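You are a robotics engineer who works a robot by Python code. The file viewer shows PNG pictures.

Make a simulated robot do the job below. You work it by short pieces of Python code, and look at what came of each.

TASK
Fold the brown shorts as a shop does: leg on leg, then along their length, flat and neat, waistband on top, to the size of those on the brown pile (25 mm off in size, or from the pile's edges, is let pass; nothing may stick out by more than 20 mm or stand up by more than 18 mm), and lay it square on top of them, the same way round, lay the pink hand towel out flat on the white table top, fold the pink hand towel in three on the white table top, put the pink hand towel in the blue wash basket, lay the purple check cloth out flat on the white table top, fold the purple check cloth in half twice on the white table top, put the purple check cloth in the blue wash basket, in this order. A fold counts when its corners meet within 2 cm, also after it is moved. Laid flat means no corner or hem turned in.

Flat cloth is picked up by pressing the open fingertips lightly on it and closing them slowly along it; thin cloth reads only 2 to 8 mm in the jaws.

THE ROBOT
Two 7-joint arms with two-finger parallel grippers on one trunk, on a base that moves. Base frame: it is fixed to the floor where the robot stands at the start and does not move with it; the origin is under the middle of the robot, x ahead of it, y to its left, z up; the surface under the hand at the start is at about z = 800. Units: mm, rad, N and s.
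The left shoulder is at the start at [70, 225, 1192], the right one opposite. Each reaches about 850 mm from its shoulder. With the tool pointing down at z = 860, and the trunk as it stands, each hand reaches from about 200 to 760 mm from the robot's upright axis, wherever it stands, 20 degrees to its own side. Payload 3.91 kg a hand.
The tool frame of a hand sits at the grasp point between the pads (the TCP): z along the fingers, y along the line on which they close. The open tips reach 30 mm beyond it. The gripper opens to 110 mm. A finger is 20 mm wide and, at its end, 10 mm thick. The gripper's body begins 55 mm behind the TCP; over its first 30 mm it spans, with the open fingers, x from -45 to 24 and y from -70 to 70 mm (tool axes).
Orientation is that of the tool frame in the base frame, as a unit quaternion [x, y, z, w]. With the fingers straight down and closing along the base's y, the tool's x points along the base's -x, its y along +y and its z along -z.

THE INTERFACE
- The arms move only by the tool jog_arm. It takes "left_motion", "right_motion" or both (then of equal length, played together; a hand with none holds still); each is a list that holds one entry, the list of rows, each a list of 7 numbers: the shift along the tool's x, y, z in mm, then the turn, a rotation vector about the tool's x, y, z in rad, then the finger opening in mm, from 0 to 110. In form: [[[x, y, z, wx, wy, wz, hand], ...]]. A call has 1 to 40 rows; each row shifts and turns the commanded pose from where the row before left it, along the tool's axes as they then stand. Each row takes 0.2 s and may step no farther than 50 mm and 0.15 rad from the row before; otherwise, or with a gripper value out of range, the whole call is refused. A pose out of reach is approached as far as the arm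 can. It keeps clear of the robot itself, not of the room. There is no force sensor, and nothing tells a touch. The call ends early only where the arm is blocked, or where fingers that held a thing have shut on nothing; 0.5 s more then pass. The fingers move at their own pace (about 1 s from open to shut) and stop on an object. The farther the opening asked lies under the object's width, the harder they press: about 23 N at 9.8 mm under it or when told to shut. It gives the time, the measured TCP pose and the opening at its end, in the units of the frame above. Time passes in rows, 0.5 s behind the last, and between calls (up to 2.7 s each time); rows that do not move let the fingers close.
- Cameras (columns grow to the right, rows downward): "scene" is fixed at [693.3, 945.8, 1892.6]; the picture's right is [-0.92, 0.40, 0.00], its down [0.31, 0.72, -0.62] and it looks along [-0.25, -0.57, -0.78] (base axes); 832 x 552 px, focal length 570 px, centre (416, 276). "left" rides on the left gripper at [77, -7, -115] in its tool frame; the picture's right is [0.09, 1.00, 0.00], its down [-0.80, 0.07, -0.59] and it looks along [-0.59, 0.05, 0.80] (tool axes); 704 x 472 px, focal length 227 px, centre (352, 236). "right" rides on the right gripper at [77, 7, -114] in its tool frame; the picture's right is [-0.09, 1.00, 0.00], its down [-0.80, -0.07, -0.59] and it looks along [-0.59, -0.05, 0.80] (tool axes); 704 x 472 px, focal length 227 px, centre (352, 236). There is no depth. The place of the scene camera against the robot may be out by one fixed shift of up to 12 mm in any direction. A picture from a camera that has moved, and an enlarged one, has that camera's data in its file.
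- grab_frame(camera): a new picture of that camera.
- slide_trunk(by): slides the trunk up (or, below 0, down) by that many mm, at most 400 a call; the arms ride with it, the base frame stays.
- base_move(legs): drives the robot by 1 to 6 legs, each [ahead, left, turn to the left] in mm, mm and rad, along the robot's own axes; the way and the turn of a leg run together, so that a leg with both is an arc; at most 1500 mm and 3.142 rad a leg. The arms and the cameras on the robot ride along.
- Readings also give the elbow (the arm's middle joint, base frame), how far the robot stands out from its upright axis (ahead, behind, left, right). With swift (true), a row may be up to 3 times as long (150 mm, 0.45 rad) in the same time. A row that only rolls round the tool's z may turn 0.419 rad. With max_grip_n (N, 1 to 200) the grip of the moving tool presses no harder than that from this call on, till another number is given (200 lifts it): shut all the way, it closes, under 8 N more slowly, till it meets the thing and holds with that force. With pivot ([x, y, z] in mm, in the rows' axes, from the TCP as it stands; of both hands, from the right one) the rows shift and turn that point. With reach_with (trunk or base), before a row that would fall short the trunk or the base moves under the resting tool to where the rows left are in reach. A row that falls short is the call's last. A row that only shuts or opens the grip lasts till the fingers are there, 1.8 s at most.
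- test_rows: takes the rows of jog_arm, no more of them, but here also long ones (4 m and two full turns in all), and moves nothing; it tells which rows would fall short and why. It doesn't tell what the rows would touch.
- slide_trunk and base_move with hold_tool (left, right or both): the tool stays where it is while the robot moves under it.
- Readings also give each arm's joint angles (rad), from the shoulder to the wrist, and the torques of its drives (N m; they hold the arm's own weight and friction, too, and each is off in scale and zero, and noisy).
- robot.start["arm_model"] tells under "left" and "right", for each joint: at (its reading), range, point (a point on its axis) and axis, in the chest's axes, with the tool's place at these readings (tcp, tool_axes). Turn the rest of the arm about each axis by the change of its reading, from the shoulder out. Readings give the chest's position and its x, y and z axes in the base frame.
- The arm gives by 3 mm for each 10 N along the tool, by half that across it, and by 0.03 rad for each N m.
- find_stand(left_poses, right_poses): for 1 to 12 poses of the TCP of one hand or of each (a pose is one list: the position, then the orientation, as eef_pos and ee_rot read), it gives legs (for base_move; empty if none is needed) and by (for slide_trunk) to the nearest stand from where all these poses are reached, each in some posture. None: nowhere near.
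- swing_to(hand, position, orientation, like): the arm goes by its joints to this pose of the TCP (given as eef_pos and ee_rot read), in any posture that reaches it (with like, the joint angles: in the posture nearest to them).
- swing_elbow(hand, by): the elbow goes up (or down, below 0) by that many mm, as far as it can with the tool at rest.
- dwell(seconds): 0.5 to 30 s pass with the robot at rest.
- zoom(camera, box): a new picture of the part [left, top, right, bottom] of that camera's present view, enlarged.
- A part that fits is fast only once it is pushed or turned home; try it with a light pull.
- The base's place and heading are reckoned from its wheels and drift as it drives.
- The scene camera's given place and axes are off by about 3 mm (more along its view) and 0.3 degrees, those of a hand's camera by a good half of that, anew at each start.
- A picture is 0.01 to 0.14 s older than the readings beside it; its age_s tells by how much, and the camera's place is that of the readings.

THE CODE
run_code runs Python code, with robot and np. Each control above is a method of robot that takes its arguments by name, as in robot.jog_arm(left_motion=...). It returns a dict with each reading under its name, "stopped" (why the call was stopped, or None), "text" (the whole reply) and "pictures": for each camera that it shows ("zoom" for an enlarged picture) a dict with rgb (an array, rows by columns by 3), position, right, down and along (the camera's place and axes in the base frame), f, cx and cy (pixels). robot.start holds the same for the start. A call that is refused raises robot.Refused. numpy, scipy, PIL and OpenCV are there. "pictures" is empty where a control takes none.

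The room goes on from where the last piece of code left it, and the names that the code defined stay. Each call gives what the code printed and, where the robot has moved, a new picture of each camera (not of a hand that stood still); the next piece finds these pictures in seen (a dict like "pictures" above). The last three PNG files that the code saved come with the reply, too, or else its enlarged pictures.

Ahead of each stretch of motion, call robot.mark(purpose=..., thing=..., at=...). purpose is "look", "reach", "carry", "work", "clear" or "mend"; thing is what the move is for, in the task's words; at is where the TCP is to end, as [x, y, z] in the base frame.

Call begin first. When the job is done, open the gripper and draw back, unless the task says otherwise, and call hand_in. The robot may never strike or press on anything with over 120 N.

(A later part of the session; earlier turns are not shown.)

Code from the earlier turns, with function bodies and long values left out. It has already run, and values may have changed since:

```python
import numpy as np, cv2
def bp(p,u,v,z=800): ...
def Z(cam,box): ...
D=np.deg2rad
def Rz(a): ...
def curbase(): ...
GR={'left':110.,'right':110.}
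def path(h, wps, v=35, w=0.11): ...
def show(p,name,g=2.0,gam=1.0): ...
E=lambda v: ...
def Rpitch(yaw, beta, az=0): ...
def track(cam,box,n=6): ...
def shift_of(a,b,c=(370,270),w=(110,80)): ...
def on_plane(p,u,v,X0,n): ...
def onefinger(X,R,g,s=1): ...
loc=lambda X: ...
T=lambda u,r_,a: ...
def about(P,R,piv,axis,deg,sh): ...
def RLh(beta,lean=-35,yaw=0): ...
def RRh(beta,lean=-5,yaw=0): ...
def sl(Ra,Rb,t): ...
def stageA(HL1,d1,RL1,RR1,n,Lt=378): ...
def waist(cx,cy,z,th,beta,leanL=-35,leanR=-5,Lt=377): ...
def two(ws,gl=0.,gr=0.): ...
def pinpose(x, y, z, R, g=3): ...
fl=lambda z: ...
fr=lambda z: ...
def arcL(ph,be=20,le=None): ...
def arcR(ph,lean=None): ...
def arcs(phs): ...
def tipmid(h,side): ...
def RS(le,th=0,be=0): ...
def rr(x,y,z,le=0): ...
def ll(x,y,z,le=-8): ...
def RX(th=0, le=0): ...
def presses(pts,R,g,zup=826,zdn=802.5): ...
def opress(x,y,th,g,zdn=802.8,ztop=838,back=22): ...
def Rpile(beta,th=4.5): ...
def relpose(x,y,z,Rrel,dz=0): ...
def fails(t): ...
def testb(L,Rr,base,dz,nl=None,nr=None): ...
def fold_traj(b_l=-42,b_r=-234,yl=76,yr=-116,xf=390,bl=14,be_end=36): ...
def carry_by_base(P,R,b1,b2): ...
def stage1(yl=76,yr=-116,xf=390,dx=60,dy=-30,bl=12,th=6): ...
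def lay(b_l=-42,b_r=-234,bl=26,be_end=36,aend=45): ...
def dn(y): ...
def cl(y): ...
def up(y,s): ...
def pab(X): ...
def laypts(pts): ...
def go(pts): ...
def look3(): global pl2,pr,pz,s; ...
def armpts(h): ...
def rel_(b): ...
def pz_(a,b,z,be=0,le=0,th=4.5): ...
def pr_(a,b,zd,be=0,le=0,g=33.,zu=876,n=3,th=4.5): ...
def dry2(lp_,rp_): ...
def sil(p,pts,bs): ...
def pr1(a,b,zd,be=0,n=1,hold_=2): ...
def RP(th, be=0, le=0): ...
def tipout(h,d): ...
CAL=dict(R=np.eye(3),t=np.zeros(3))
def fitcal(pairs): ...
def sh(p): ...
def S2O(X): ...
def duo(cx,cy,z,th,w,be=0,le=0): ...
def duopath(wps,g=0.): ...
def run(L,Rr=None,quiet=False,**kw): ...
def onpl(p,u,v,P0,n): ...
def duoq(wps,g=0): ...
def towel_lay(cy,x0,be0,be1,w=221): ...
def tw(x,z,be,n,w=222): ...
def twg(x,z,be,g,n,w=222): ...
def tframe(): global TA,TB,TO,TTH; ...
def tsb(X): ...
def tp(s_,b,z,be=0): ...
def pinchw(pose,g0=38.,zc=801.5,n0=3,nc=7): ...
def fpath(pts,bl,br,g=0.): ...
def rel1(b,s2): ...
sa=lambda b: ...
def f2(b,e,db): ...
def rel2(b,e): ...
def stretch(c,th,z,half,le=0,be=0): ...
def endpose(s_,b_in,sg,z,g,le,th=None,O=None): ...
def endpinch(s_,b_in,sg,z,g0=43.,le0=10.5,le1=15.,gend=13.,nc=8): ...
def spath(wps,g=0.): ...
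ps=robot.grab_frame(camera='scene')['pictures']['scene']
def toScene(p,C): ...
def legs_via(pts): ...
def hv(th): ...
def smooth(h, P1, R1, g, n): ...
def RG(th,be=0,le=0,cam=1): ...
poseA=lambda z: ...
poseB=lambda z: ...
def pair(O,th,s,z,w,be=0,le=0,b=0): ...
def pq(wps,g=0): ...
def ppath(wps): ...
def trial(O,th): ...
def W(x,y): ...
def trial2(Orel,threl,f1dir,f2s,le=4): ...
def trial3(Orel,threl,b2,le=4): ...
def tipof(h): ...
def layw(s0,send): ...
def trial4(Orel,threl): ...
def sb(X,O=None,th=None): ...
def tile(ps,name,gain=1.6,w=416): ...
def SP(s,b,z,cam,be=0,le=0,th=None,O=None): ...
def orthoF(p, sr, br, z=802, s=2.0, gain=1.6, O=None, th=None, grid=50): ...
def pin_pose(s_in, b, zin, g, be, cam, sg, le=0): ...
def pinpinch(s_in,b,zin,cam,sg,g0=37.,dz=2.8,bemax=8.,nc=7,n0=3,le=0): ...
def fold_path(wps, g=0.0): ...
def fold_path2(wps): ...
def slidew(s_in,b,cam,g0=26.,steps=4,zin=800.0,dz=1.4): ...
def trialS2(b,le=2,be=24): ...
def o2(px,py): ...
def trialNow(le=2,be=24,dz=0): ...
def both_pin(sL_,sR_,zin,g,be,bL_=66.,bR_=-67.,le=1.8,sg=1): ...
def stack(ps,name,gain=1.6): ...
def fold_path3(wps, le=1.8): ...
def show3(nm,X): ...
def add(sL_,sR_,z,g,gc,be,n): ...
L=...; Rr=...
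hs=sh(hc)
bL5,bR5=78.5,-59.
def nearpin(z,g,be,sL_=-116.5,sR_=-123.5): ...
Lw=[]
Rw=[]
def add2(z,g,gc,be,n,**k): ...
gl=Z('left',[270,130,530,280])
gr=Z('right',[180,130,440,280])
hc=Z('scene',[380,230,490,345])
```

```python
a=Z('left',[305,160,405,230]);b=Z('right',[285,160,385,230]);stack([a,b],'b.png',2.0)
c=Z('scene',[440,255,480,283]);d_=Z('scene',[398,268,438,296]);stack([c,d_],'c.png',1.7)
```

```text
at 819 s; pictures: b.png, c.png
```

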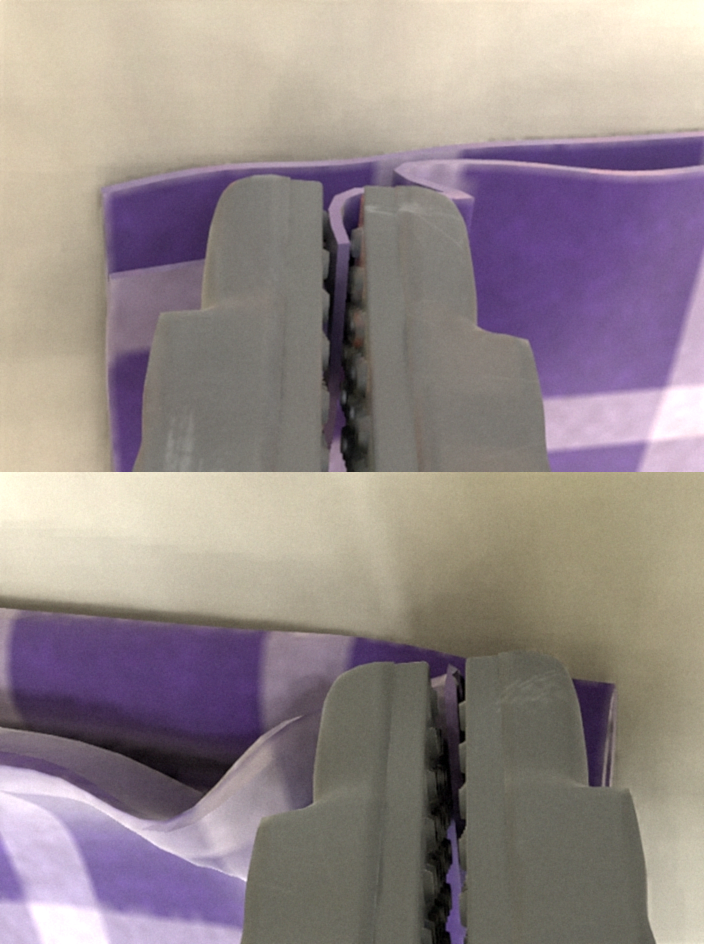

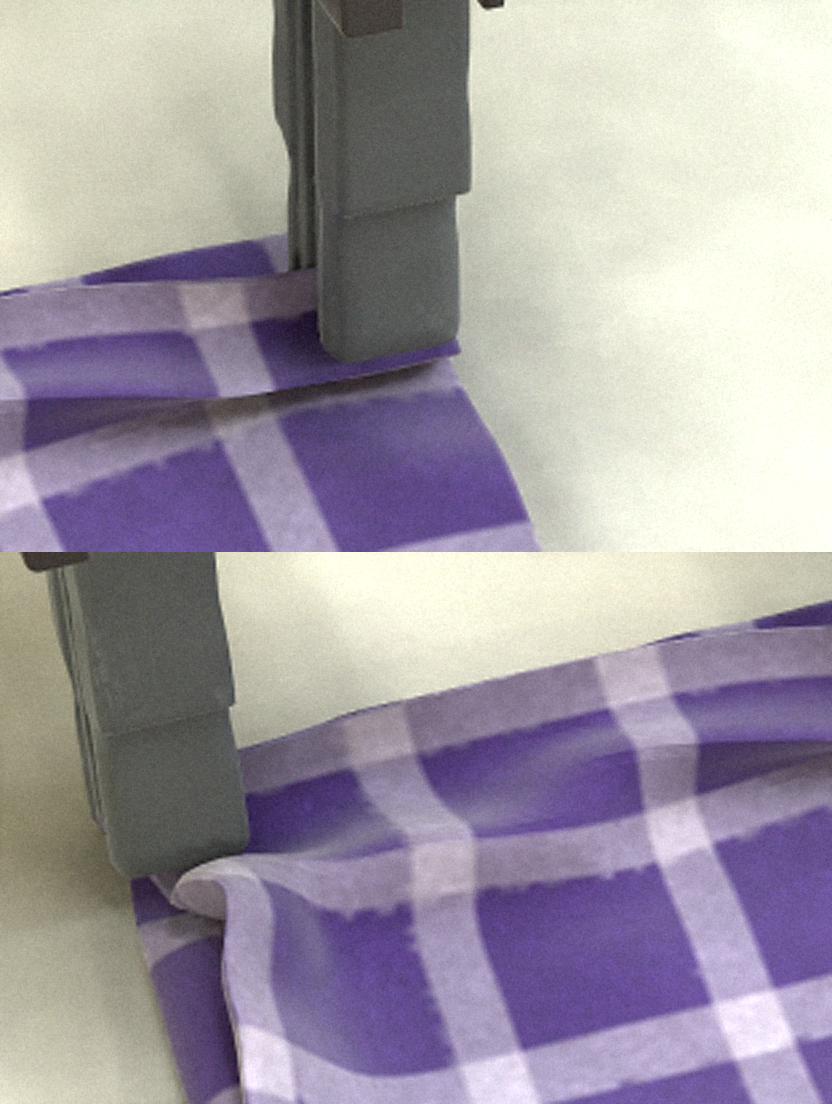

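```python
Lw=[];Rw=[]
add2(801.6,2.5,14,18,1)
gs=[14,30,46,62,78,92,96]
for i,g in enumerate(gs):
    add2(801.6,g,gs[min(i+1,len(gs)-1)],18 if g<50 else 18-(g-46)*.12,1)
add2(801.6,96,96,11,2)
r=run(path('left',Lw),path('right',Rw))
gl=Z('left',[240,130,500,280]);gr=Z('right',[200,130,460,280]);stack([gl,gr],'b.png',1.7)
hc=Z('scene',[380,230,490,345]);show(hc,'c.png',1.5)
```

```text
t 821.9 stopped: None base [ 46.3 -89.6  59.2] chest z 1237.7
  left tip [266.6 203.5 812.9] g 96.1 elb [74.0, 321.0, 1256.0] q [1.665, -0.08, -2.112, 1.789, -1.1, -0.195, 2.187]
  right tip [401.3 169.9 812.5] g 95.8 elb [569.0, -84.0, 1225.0] q [1.553, 0.895, -2.056, 2.066, -0.965, -0.347, 0.735]
    left err [ 0.3 -0.3  1.1] [-0.3  0.1 -0.1]
    right err [ 0.9 -0.3  0.7] [-0.3  0.  -0.1]
at 822 s; pictures: scene, right, left, b.png, c.png
```

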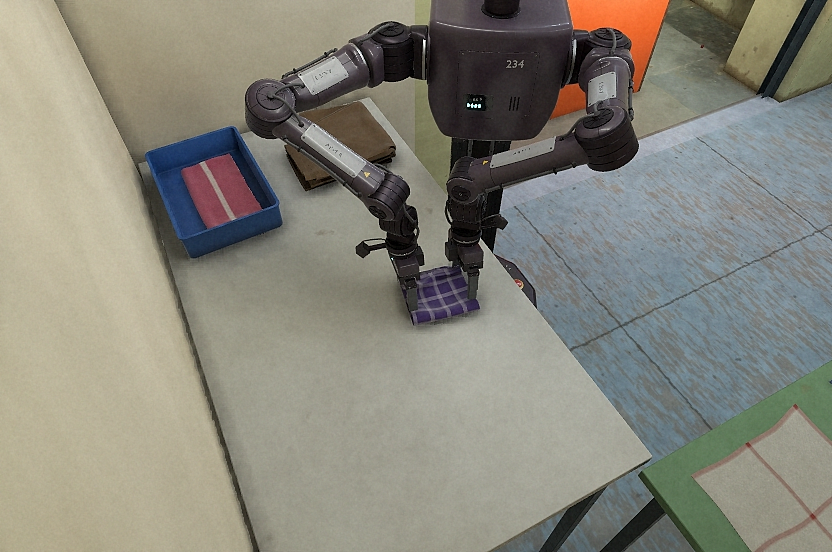

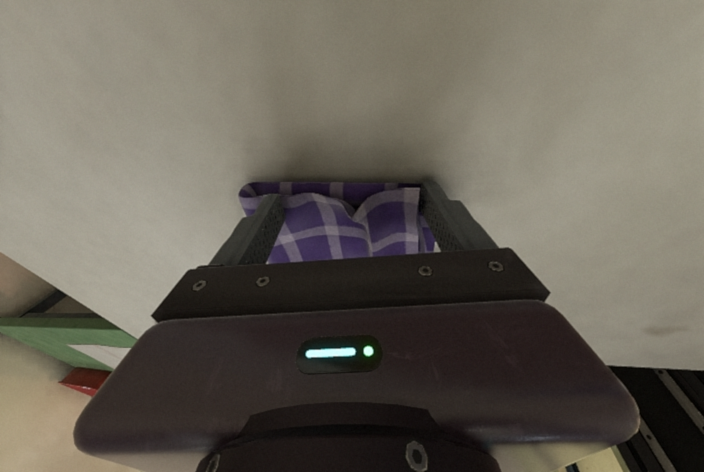

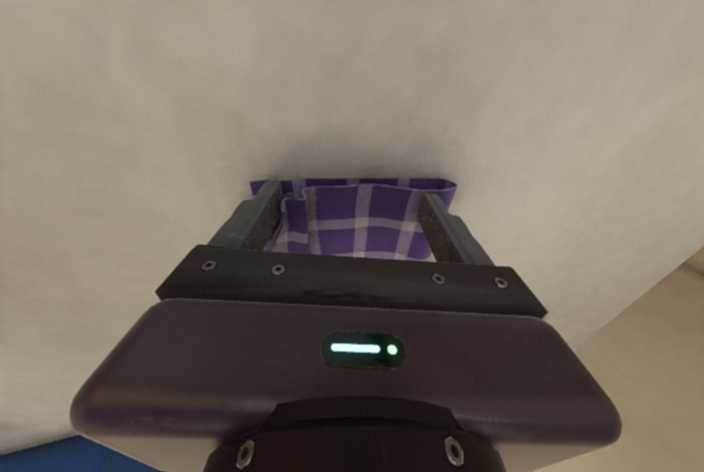

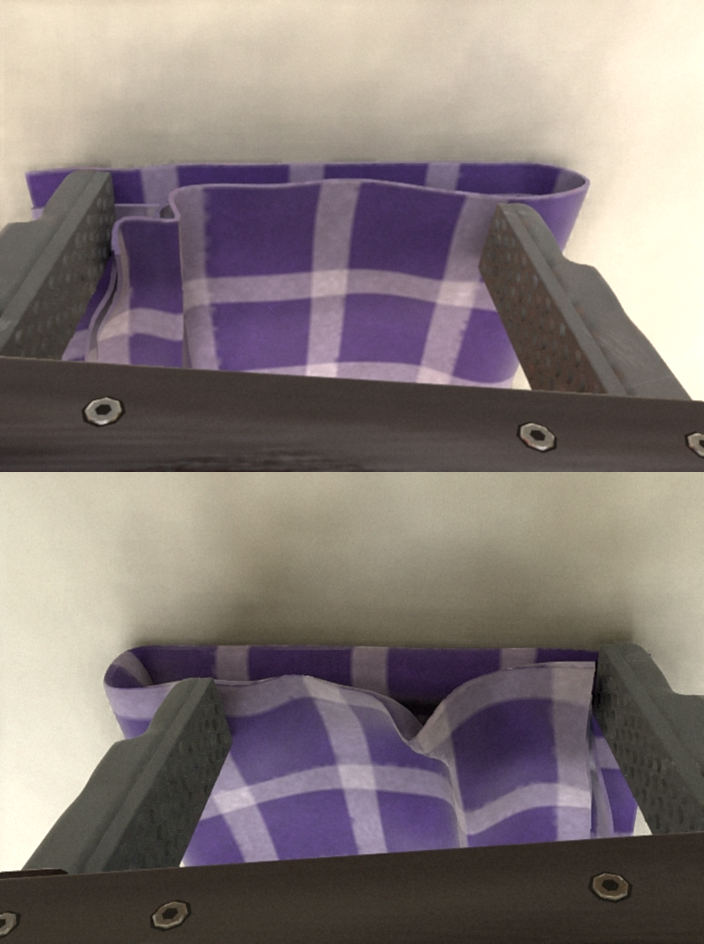

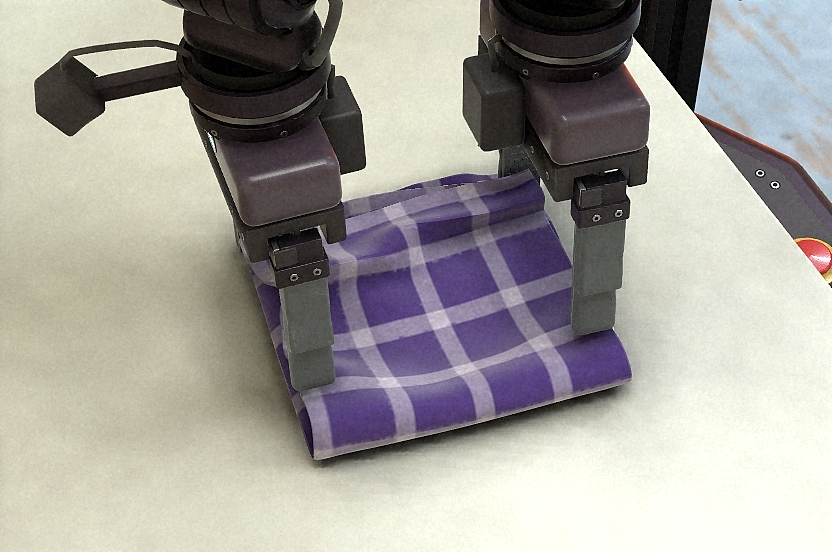

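```python
Lw=[];Rw=[]
add2(801.3,96,96,6,2);add2(801.0,96,96,1.7,2);add2(801.0,96,99.3,1.7,1)
for g,gc in [(99.3,102.6),(102.6,105.9),(105.9,109.2),(109.2,109.2)]: add2(801.0,g,gc,1.65,1)
add2(801.0,109.2,109.2,1.6,2)
r=run(path('left',Lw),path('right',Rw))
gl=Z('left',[230,130,490,280]);gr=Z('right',[210,130,470,280]);stack([gl,gr],'b.png',1.7)
hc=Z('scene',[380,230,490,345]);show(hc,'c.png',1.5)
```

```text
t 824.5 stopped: None base [ 46.4 -89.6  59.2] chest z 1240.9
  left tip [267.8 211.3 804. ] g 108.7 elb [52.0, 338.0, 1250.0] q [1.635, 0.014, -2.119, 1.716, -1.0, -0.051, 2.023]
  right tip [402.6 177.8 803.4] g 108.7 elb [557.0, -42.0, 1225.0] q [1.538, 0.752, -2.026, 1.89, -1.08, -0.166, 0.761]
    left err [-0.2  0.1  1.3] [-0.2  0.  -0. ]
    right err [1.  0.2 0.7] [-0.2 -0.  -0.1]
at 825 s; pictures: scene, right, left, b.png, c.png
```

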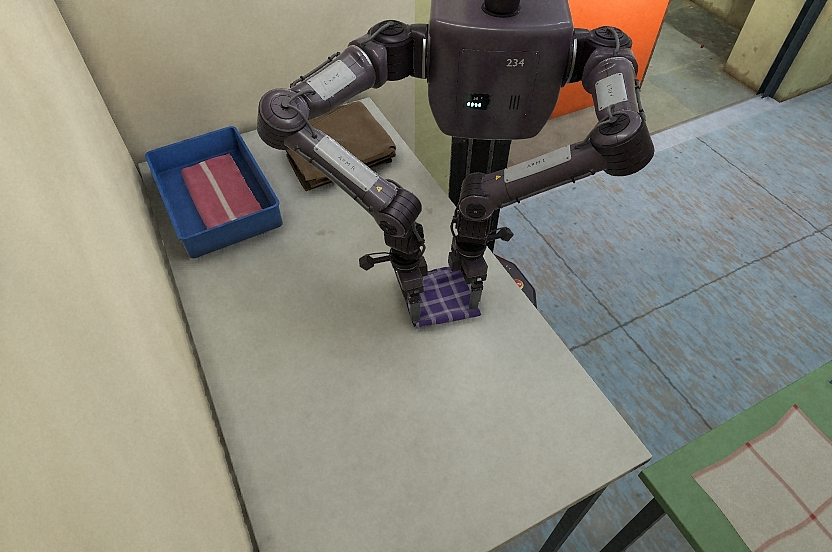

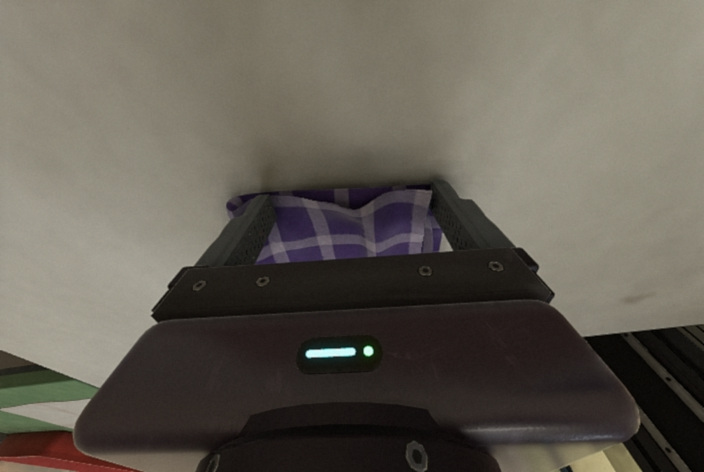

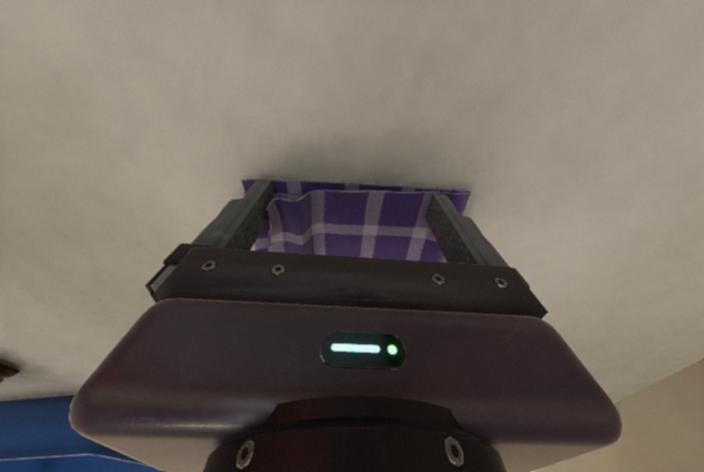

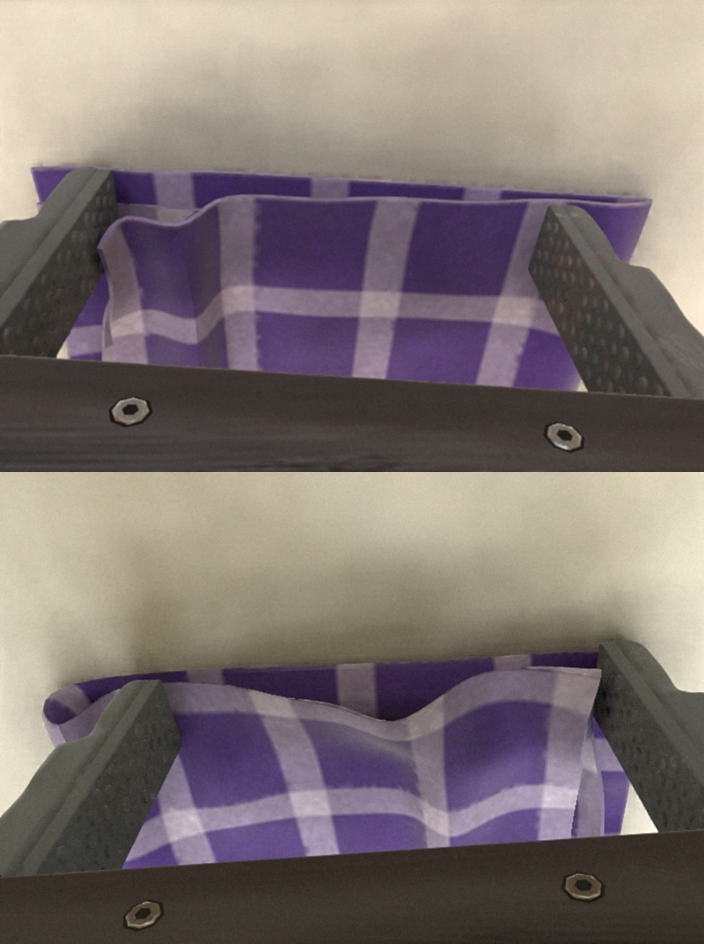

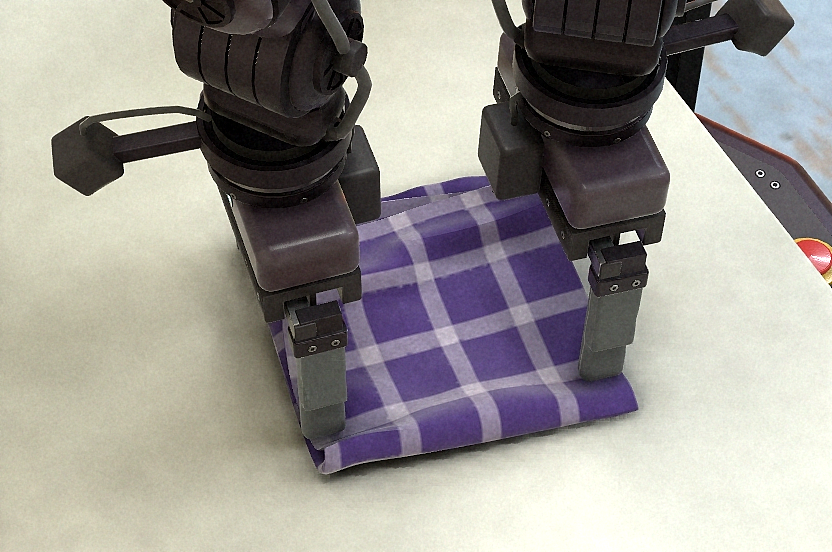

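```python
Lw=[];Rw=[]
add2(812,109.2,109.2,1.6,1);add2(835,109.2,105,1.6,2)
a,b=SP(-118,78,850,1,1,-1.8),SP(-125,-59,850,-1,1,1.8)
Lw.append((*a,44.,4));Rw.append((*b,44.,4))
robot.mark(purpose='clear',thing='purple check cloth',at=[324,136,880])
r=run(path('left',Lw),path('right',Rw))
gl=Z('left',[290,125,530,285]);gr=Z('right',[175,125,415,285]);stack([gl,gr],'b.png',1.7)
hc=Z('scene',[380,235,490,335]);show(hc,'c.png',1.5)
```

```text
t 826.9 stopped: None base [ 46.3 -89.6  59.2] chest z 1238.1
  left tip [257.7 155.9 850. ] g 43.9 elb [61.0, 329.0, 1270.0] q [1.705, -0.024, -1.998, 1.881, -1.11, -0.033, 2.218]
  right tip [391.3 122.5 850. ] g 43.9 elb [570.0, -90.0, 1246.0] q [1.655, 0.916, -2.025, 2.169, -1.183, -0.169, 0.866]
    left err [ 0.2 -0.2  0. ] [0.  0.3 0. ]
    right err [ 0.6 -0.2  0. ] [-0.  -0.1 -0.1]
at 827 s; pictures: scene, right, left, b.png, c.png
```

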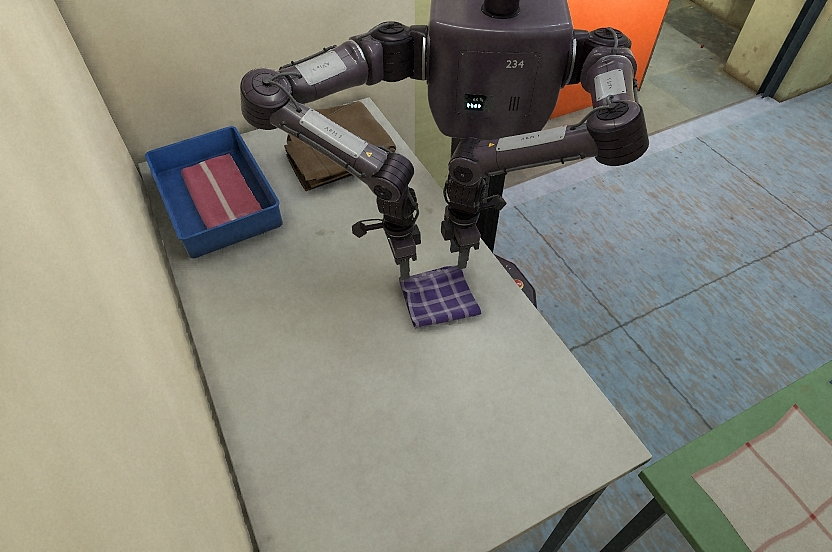

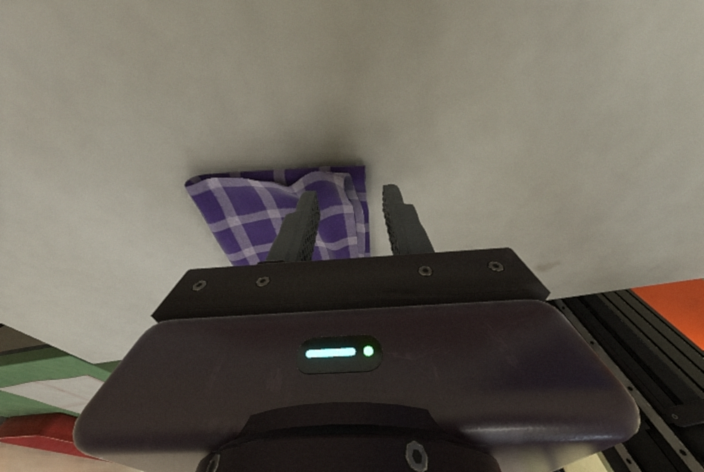

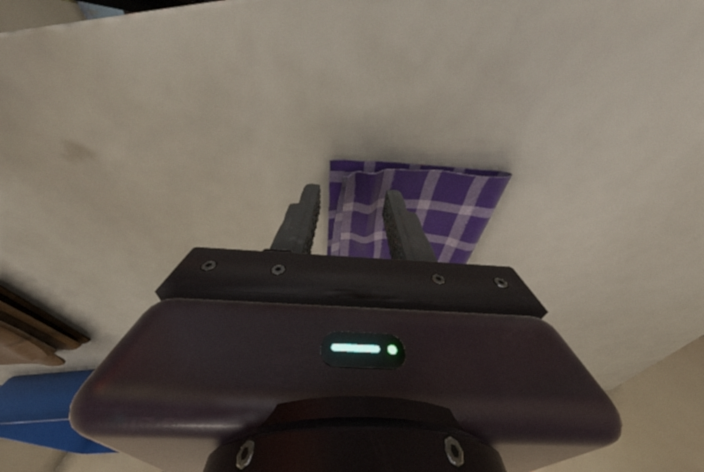

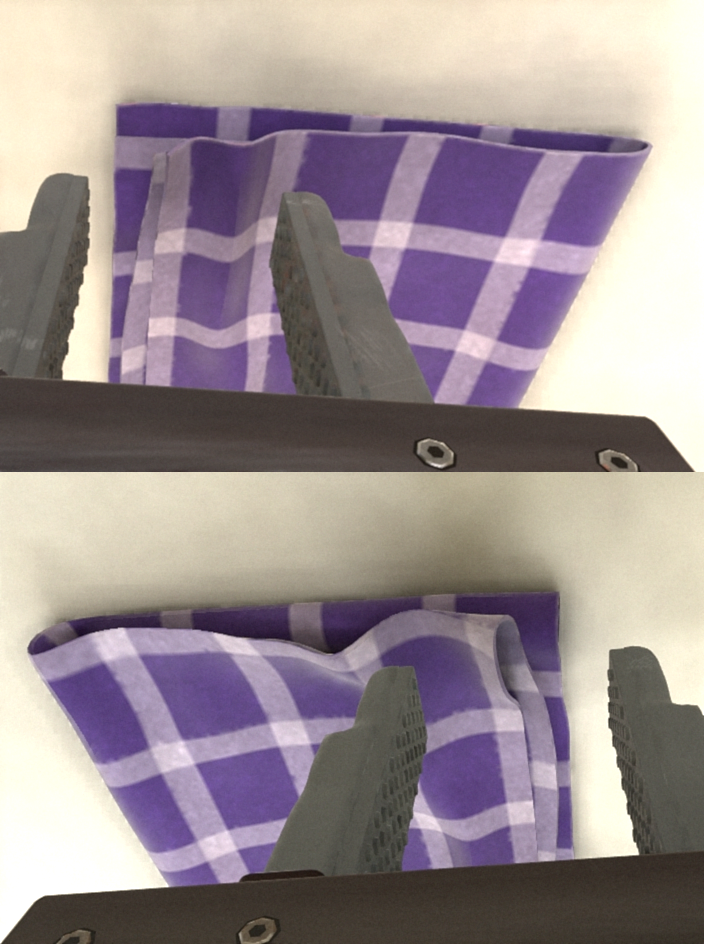

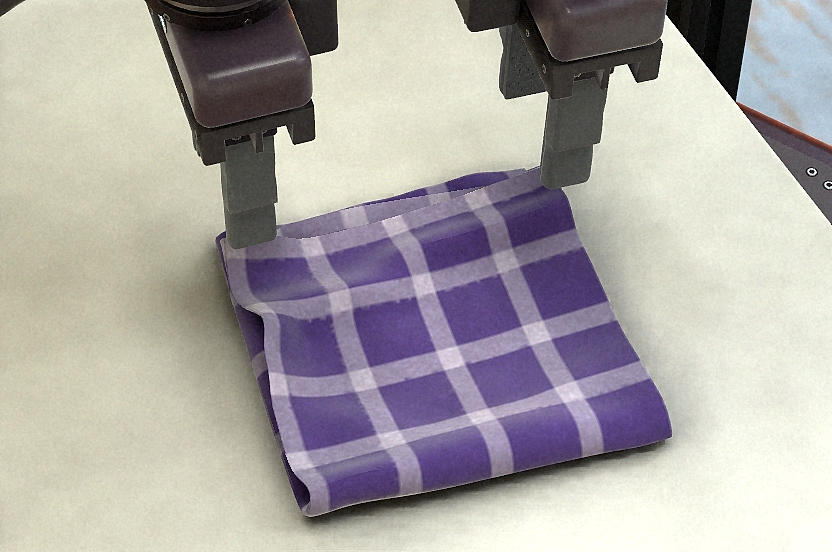

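```python
print('ply1',sb(bp(gl,116,105,803)),'ply3',sb(bp(gl,153,155,814)),'ply4',sb(bp(gl,165,152,817)),'ridge',sb(bp(gl,235,145,815)))
print('low',sb(bp(gr,559,120,804)),'top',sb(bp(gr,505,143,815)),'ridge',sb(bp(gr,340,195,825)))
g=14.
L,Rr=fold_path3([(-86,76,-80,-57,835,0,g,3),(-88,76,-84,-57,815,0,g,2),(-92,76,-90,-57,805.2,0,g,2),(-92,76,-90,-57,805.2,0,g,3),(-94,76,-92,-57,825,0,g+4,2),(-125,78,-131,-58,845,1,40.,3)])
robot.mark(purpose='work',thing='purple check cloth',at=[330,168,835])
r=run(L,Rr)
gl=Z('left',[300,125,540,285]);gr=Z('right',[165,125,405,285]);stack([gl,gr],'b.png',1.7)
hc=Z('scene',[380,235,490,335]);show(hc,'c.png',1.5)
```

```text
ply1 [-137.38   91.1 ] ply3 [-125.92   81.63] ply4 [-122.67   84.1 ] ridge [-103.19   86.92]
low [-136.57  -69.36] top [-121.12  -68.33] ridge [-74.54 -61.28]
t 830.3 stopped: None base [ 46.3 -89.6  59.2] chest z 1239.6
  left tip [255.7 149.4 845. ] g 40.0 elb [63.0, 329.0, 1265.0] q [1.682, -0.031, -2.002, 1.887, -1.11, -0.063, 2.227]
  right tip [388.6 116.8 844.5] g 40.0 elb [571.0, -91.0, 1243.0] q [1.632, 0.923, -2.03, 2.175, -1.173, -0.192, 0.86]
    left err [-0.7  0.2  0. ] [-0.  -0.1  0. ]
    right err [ 0.  -0.1 -0.5] [-0.1  0.  -0.1]
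at 830 s; pictures: scene, right, left, b.png, c.png
```

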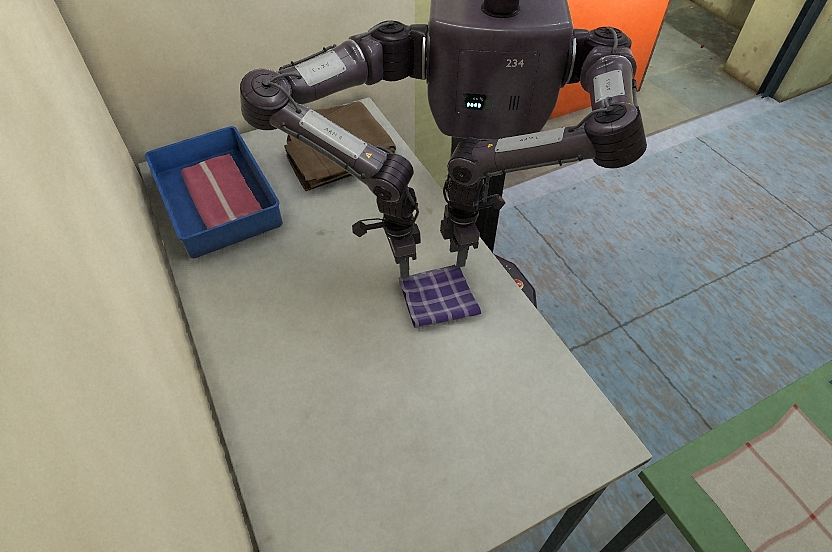

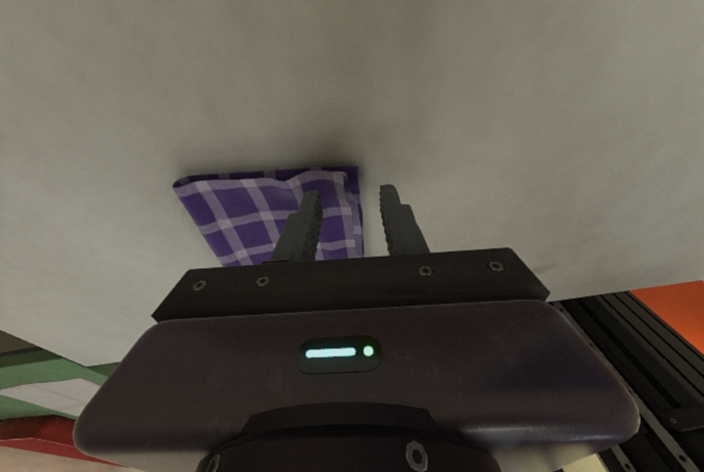

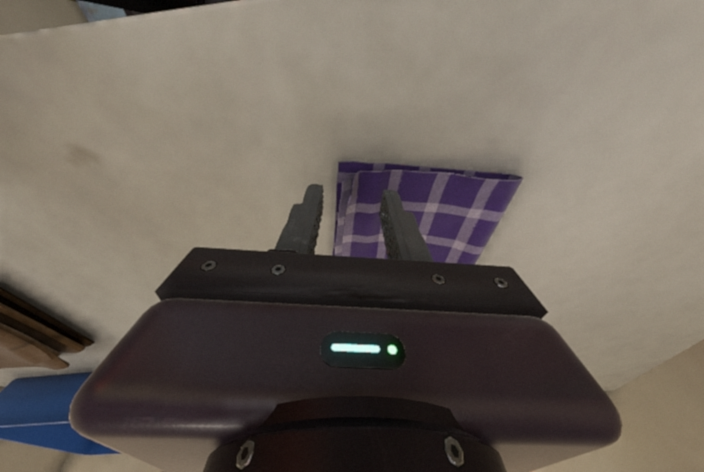

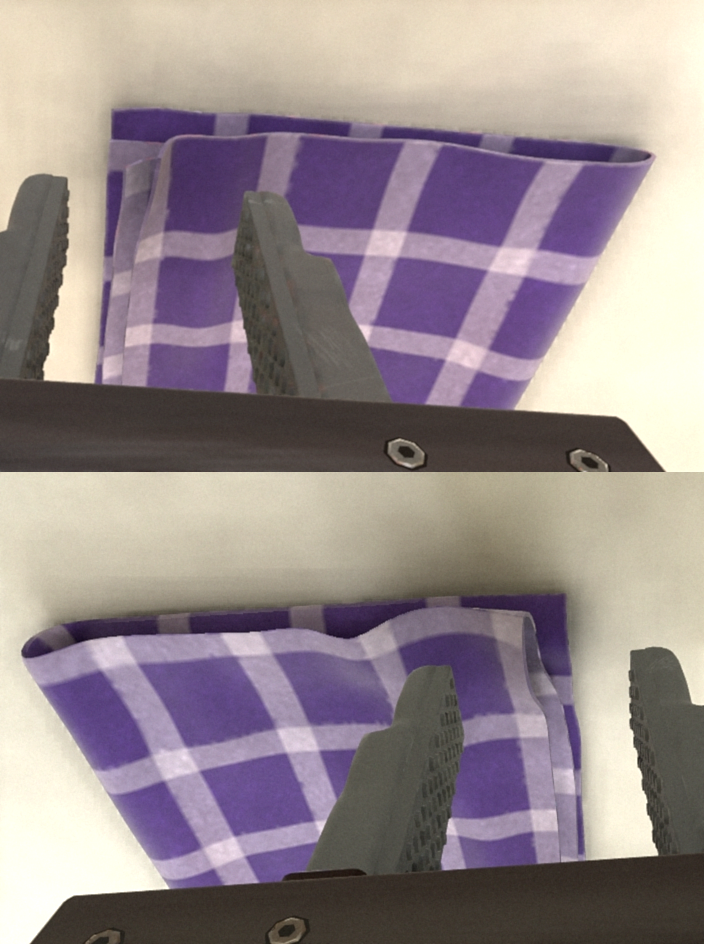

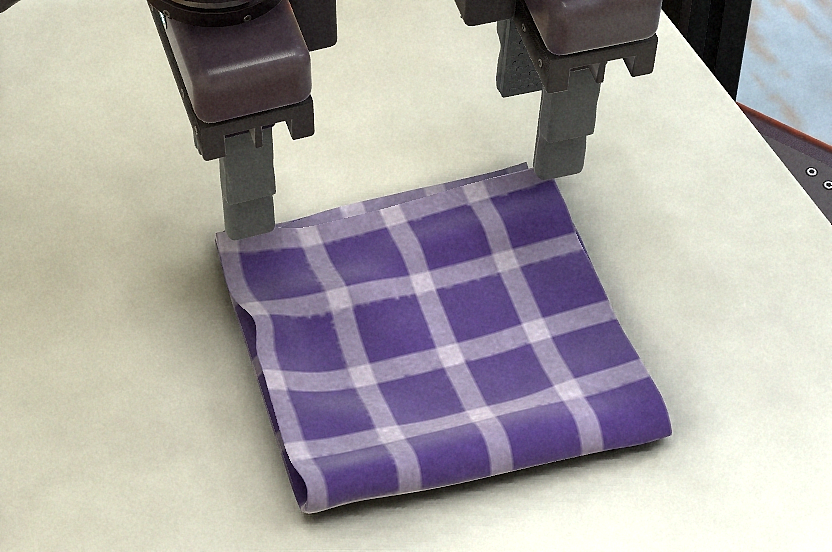

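```python
g=14.
L,Rr=fold_path3([(-100,78,-102,-57,826,0,g,3),(-103,78,-105,-57,811,0,g,2),(-120,78,-121,-57,808.5,0,g,3),(-122,78,-123,-57,805.0,0,g,1),(-122,78,-123,-57,805.0,0,g,3),(-122,78,-123,-57,825,0,g+4,2),(-128,78,-129,-57,845,3,42.,3)])
robot.mark(purpose='work',thing='purple check cloth',at=[324,135,835])
r=run(L,Rr)
gl=Z('left',[300,125,540,285]);gr=Z('right',[165,125,405,285]);stack([gl,gr],'b.png',1.7)
hc=Z('scene',[380,235,490,335]);show(hc,'c.png',1.5)
a=Z('left',[315,145,405,205]);b=Z('right',[300,145,390,205]);stack([a,b],'a.png',1.9)
```

```text
t 834.2 stopped: None base [ 46.3 -89.6  59.2] chest z 1237.8
  left tip [255.4 146.5 845.6] g 42.1 elb [69.1, 324.0, 1264.0] q [1.686, -0.056, -1.993, 1.897, -1.136, -0.087, 2.262]
  right tip [388.9 119.4 844.4] g 42.5 elb [572.0, -97.0, 1242.0] q [1.635, 0.942, -2.033, 2.196, -1.152, -0.225, 0.857]
    left err [-0.3  0.3  0.6] [-0.1  0.  -0.1]
    right err [ 0.9  0.3 -0.6] [-0.1  0.  -0.2]
at 834 s; pictures: scene, left, b.png, c.png, a.png
```

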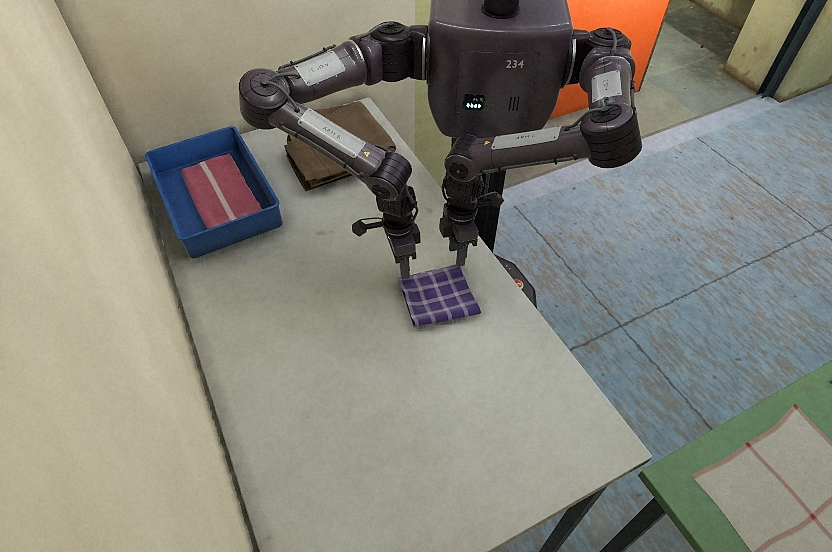

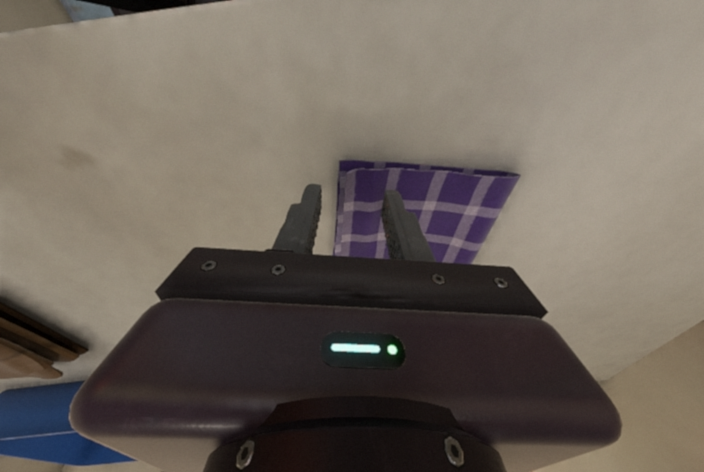

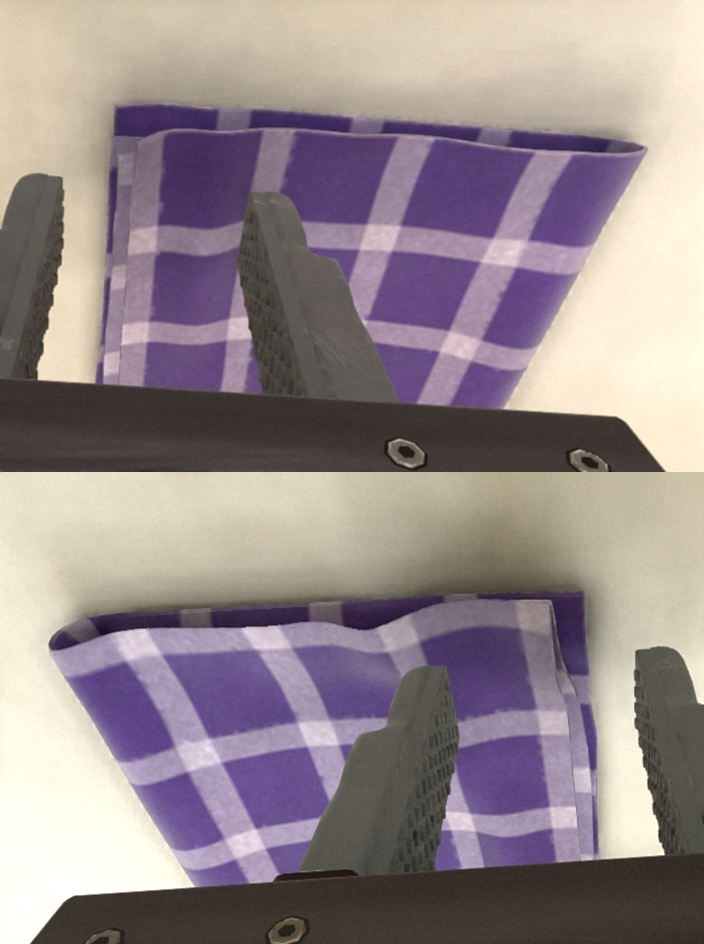

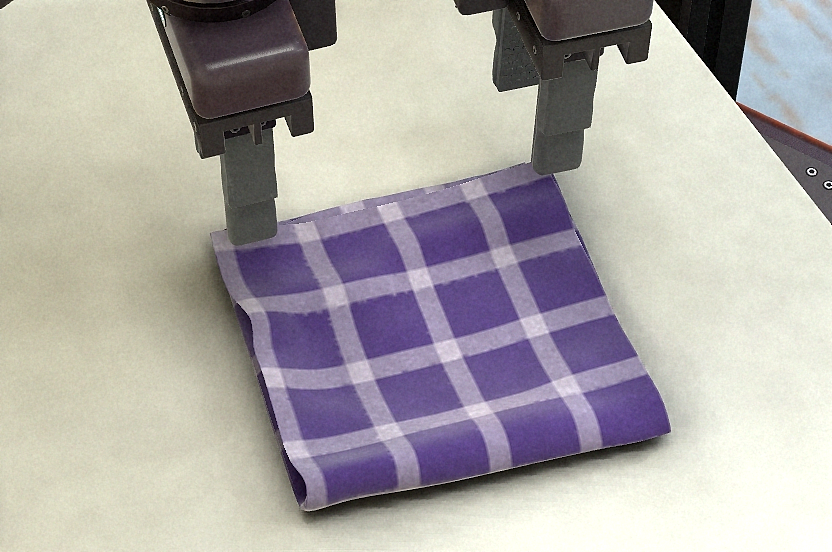

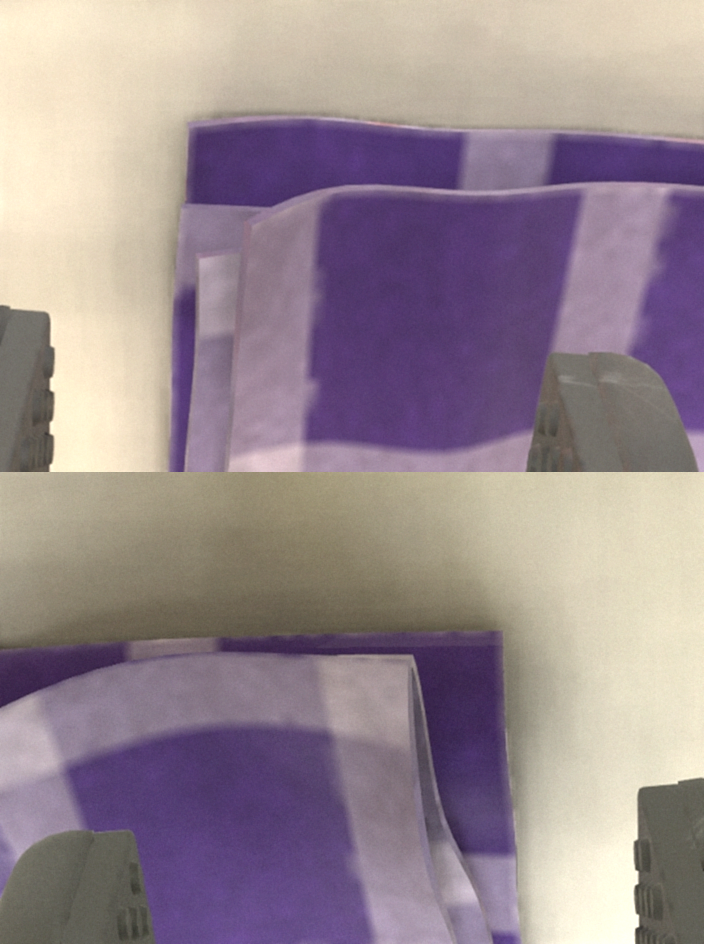

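```python
P={'ply1':bp(a,189,123,802.5),'ply2':bp(a,182,205,803.5),'ply3':bp(a,197,257,809),'ply4':bp(a,245,222,812),'low':bp(b,502,161,804),'top':bp(b,412,184,811)}
for k,v in P.items(): show3(k,v)
ks=['ply1','ply2','ply3','ply4'];print(max(np.linalg.norm(P[i]-P[j]) for i in ks for j in ks),np.linalg.norm(P['low']-P['top']))
show3('creaseL',bp(gl,648,150,805));show3('creaseR',bp(gr,50,175,810))
quarter_scene=hc
```

```text
ply1 [-137.4   93.3] 802.5
ply2 [-137.7   84.7] 803.5
ply3 [-135.9   81.3] 809.0
ply4 [-131.3   86.8] 812.0
low [-137.7  -70. ] 804.0
top [-128.6  -71. ] 811.0
13.73766681941963 11.513118982758606
creaseL [23.6 91.9] 805.0
creaseR [ 21.7 -67.3] 810.0
at 834 s; pictures: none, as the robot has not moved
```

```python
Cold=dict(R=Rz(-1.14),t=np.array([-9.15,-0.88,0]))
BKs=Cold['R'].T@(np.array([723,-338,0.])-Cold['t']);BTHs=4.4+1.14
TWs=Cold['R'].T@(np.array([711,-346,0.])-Cold['t'])
BK=S2O(BKs)[:2];calth=np.rad2deg(np.arctan2(CAL['R'][1,0],CAL['R'][0,0]));BKth=BTHs+calth
print(BKs,BK,BKth,S2O(TWs))
def trialB(rel,dth=0,endp=20):
    # rel: base pose in the basket's frame
    p=BK+rel[0]*hv(BKth)+rel[1]*hv(BKth+90);b=(p[0],p[1],BKth+rel[2]);th=BKth+dth
    ws=[(BK,th,-85,1040,135,10,2),(BK,th,-85,965,135,5,2),(BK,th,0,895,135,10,2),(BK,th,58,828,135,endp,2),(BK,th,58,900,135,endp,2),(BK,th,70,824,135,endp,2),(BK,th,-65,824,135,2,2)]
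    Lq,Rq=pq(ws)
    nl=[(*relpose(520,30,1030,RG(0,10,-2)),40,None)];nr=[(*relpose(520,-105,1030,RG(0,10,2,-1)),40,None)]
    return np.round(b,0),testb(Lq,Rq,b,0,nl,nr)
for rel,dth,ep in [((-650,230,-13),0,20),((-640,210,-13),-4,20),((-640,210,-13),-4,14),((-625,220,-16),-4,14)]:
    print(rel,dth,ep,trialB(rel,dth,ep))
```

```text
[ 738.71 -322.49    0.  ] [ 725.13 -365.26] 2.2860387685601196 [ 712.85 -372.81    0.  ]
Traceback (most recent call last):
  File "code408", line 12, in trialB
    return np.round(b,0),testb(Lq,Rq,b,0,nl,nr)
                         ~~~~~^^^^^^^^^^^^^^^^^
  File "code228", line 15, in testb
    return fails(test(nl+L if L else None,nr+Rr if Rr else None,base=base,dz=dz))
                 ~~~~^^^^^^^^^^^^^^^^^^^^^^^^^^^^^^^^^^^^^^^^^^^^^^^^^^^^^^^^^^^
  File "code12", line 23, in test
    if b is not None: P,R=emu(P,R,b)
                          ~~~^^^^^^^
  File "code12", line 14, in emu
    p,r=rel(np.asarray(P,float),R,base);cb=curbase();C=Rz(cb[2])
        ~~~^^^^^^^^^^^^^^^^^^^^^^^^^^^^
TypeError: 'tuple' object is not callable
at 834 s; pictures: none, as the robot has not moved
```

```python
def rel(P,R,base):
    C=Rz(-base[2]);return C@(np.asarray(P,float)-np.array([base[0],base[1],0.])),C@R
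for rl_,dth,ep in [((-650,230,-13),0,20),((-640,210,-13),-4,20),((-640,210,-13),-4,14),((-625,220,-16),-4,14)]:
    print(rl_,dth,ep,trialB(rl_,dth,ep))
```

```text
(-650, 230, -13) 0 20 (array([  66., -161.,  -11.]), {'left': ('5, 6, 7, 8', 'joint 3 at its end (1 is at the shoulder)', '55.0'), 'right': ('7', 'joint 3 at its end (1 is at the shoulder)', '25.0')})
(-640, 210, -13) -4 20 (array([  77., -181.,  -11.]), {'left': ('5, 7', 'joint 3 at its end (1 is at the shoulder)', '4.0')})
(-640, 210, -13) -4 14 (array([  77., -181.,  -11.]), {'left': ('5, 6, 7, 8', 'joint 3 at its end (1 is at the shoulder)', '36.0'), 'right': ('5, 7', 'joint 3 at its end (1 is at the shoulder)', '11.0')})
(-625, 220, -16) -4 14 (array([  92., -170.,  -14.]), {'left': ('7', 'joint 3 at its end (1 is at the shoulder)', '38.0'), 'right': ('5, 7', 'joint 3 at its end (1 is at the shoulder)', '8.0')})
at 834 s; pictures: scene
```

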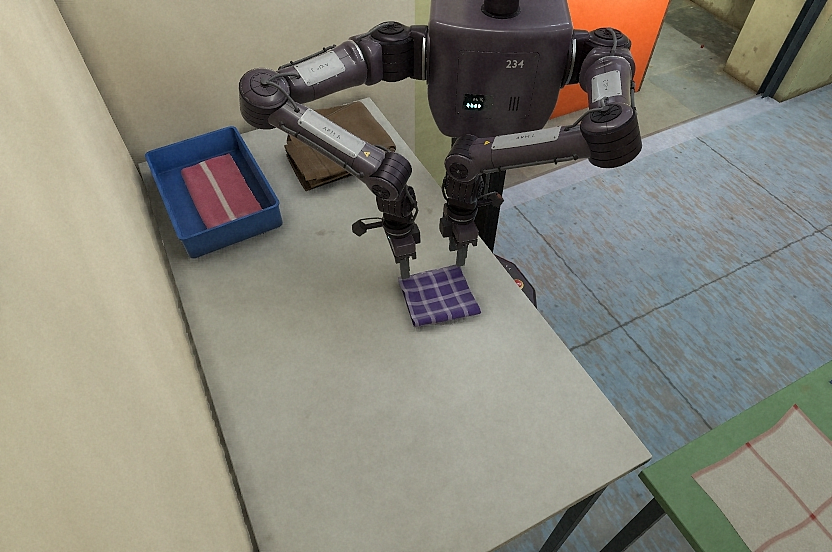

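```python
def trialB(rl_,dth=0,endp=20,b0=40,dz=0,sf=55):
    p=BK+rl_[0]*hv(BKth)+rl_[1]*hv(BKth+90);b=(p[0],p[1],BKth+rl_[2]);th=BKth+dth;O=BK+b0*hv(BKth+90)
    ws=[(O,th,-85,1035,135,10,2),(O,th,-85,965,135,5,2),(O,th,0,895,135,10,2),(O,th,sf,828,135,endp,2),(O,th,sf,900,135,endp,2),(O,th,sf+12,824,135,endp,2),(O,th,-65,824,135,2,2)]
    Lq,Rq=pq(ws)
    nl=[(*relpose(520,30,1030,RG(0,10,-2),dz),40,None)];nr=[(*relpose(520,-105,1030,RG(0,10,2,-1),dz),40,None)]
    return np.round(b,0),testb(Lq,Rq,b,dz,nl,nr)
for a_ in [((-645,255,-13),-4,18,40,-60),((-645,255,-13),-4,12,40,-100),((-625,250,-13),-4,12,40,-60),((-625,250,-13),-4,18,40,0),((-610,250,-13),-4,12,40,0)]:
    print(a_,trialB(*a_))
show(ps,'a.png',1.5)
```

```text
((-645, 255, -13), -4, 18, 40, -60) (array([  70., -136.,  -11.]), {'left': ('7', 'joint 3 at its end (1 is at the shoulder)', '30.0')})
((-645, 255, -13), -4, 12, 40, -100) (array([  70., -136.,  -11.]), {'left': ('5, 6, 7, 8', 'joint 3 at its end (1 is at the shoulder)', '33.0'), 'right': ('5, 6, 7', 'joint 3 at its end (1 is at the shoulder)', '5.0')})
((-625, 250, -13), -4, 12, 40, -60) (array([  91., -140.,  -11.]), {'left': ('5, 7', 'joint 3 at its end (1 is at the shoulder)', '3.0')})
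((-625, 250, -13), -4, 18, 40, 0) (array([  91., -140.,  -11.]), {'left': ('7', 'joint 3 at its end (1 is at the shoulder)', '10.0')})
((-610, 250, -13), -4, 12, 40, 0) (array([ 106., -140.,  -11.]), {'left': ('7', 'joint 3 at its end (1 is at the shoulder)', '35.0')})
at 834 s; pictures: scene, a.png
```

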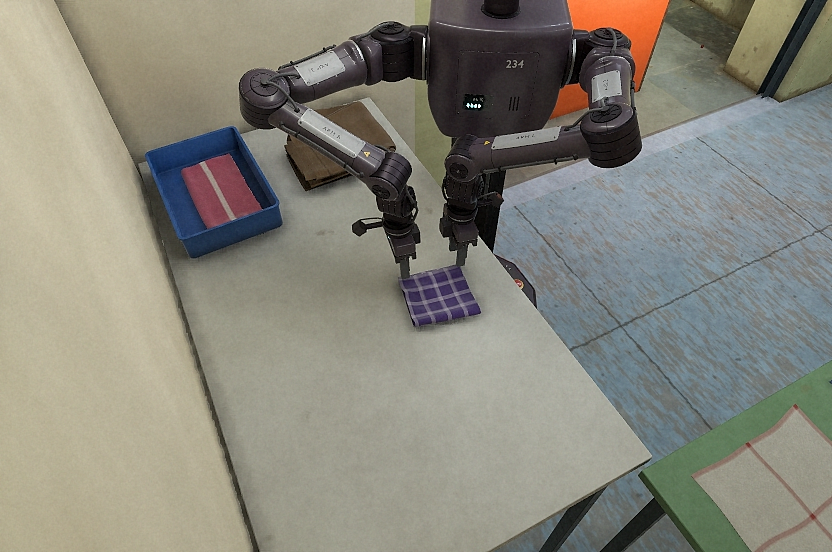

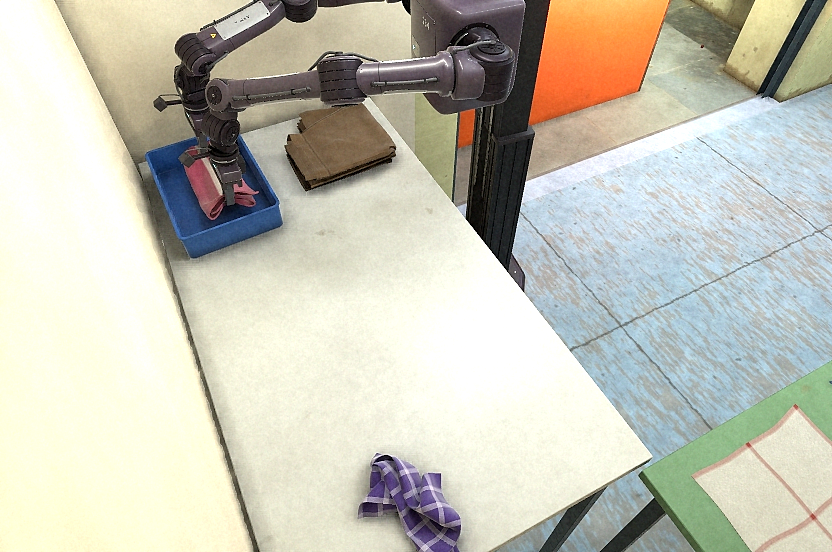

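```python
sc=robot.grab_frame(camera='scene')['pictures']['scene']
show(sc,'a.png',1.3)
pl=robot.grab_frame(camera='left')['pictures']['left'];pr=robot.grab_frame(camera='right')['pictures']['right']
stack([pl,pr],'b.png',1.4)
print(tipof('left'),tipof('right'),curbase(),GR)
print(sb(tipof('left')),sb(tipof('right')))
```

```text
[255.42 146.53 845.55] [388.88 119.39 844.35] (46.3, -89.6, np.float64(59.243836016527126)) {'left': 42.0, 'right': 42.0}
[-127.82   78.32] [-128.61  -57.87]
at 834 s; pictures: a.png, b.png
```

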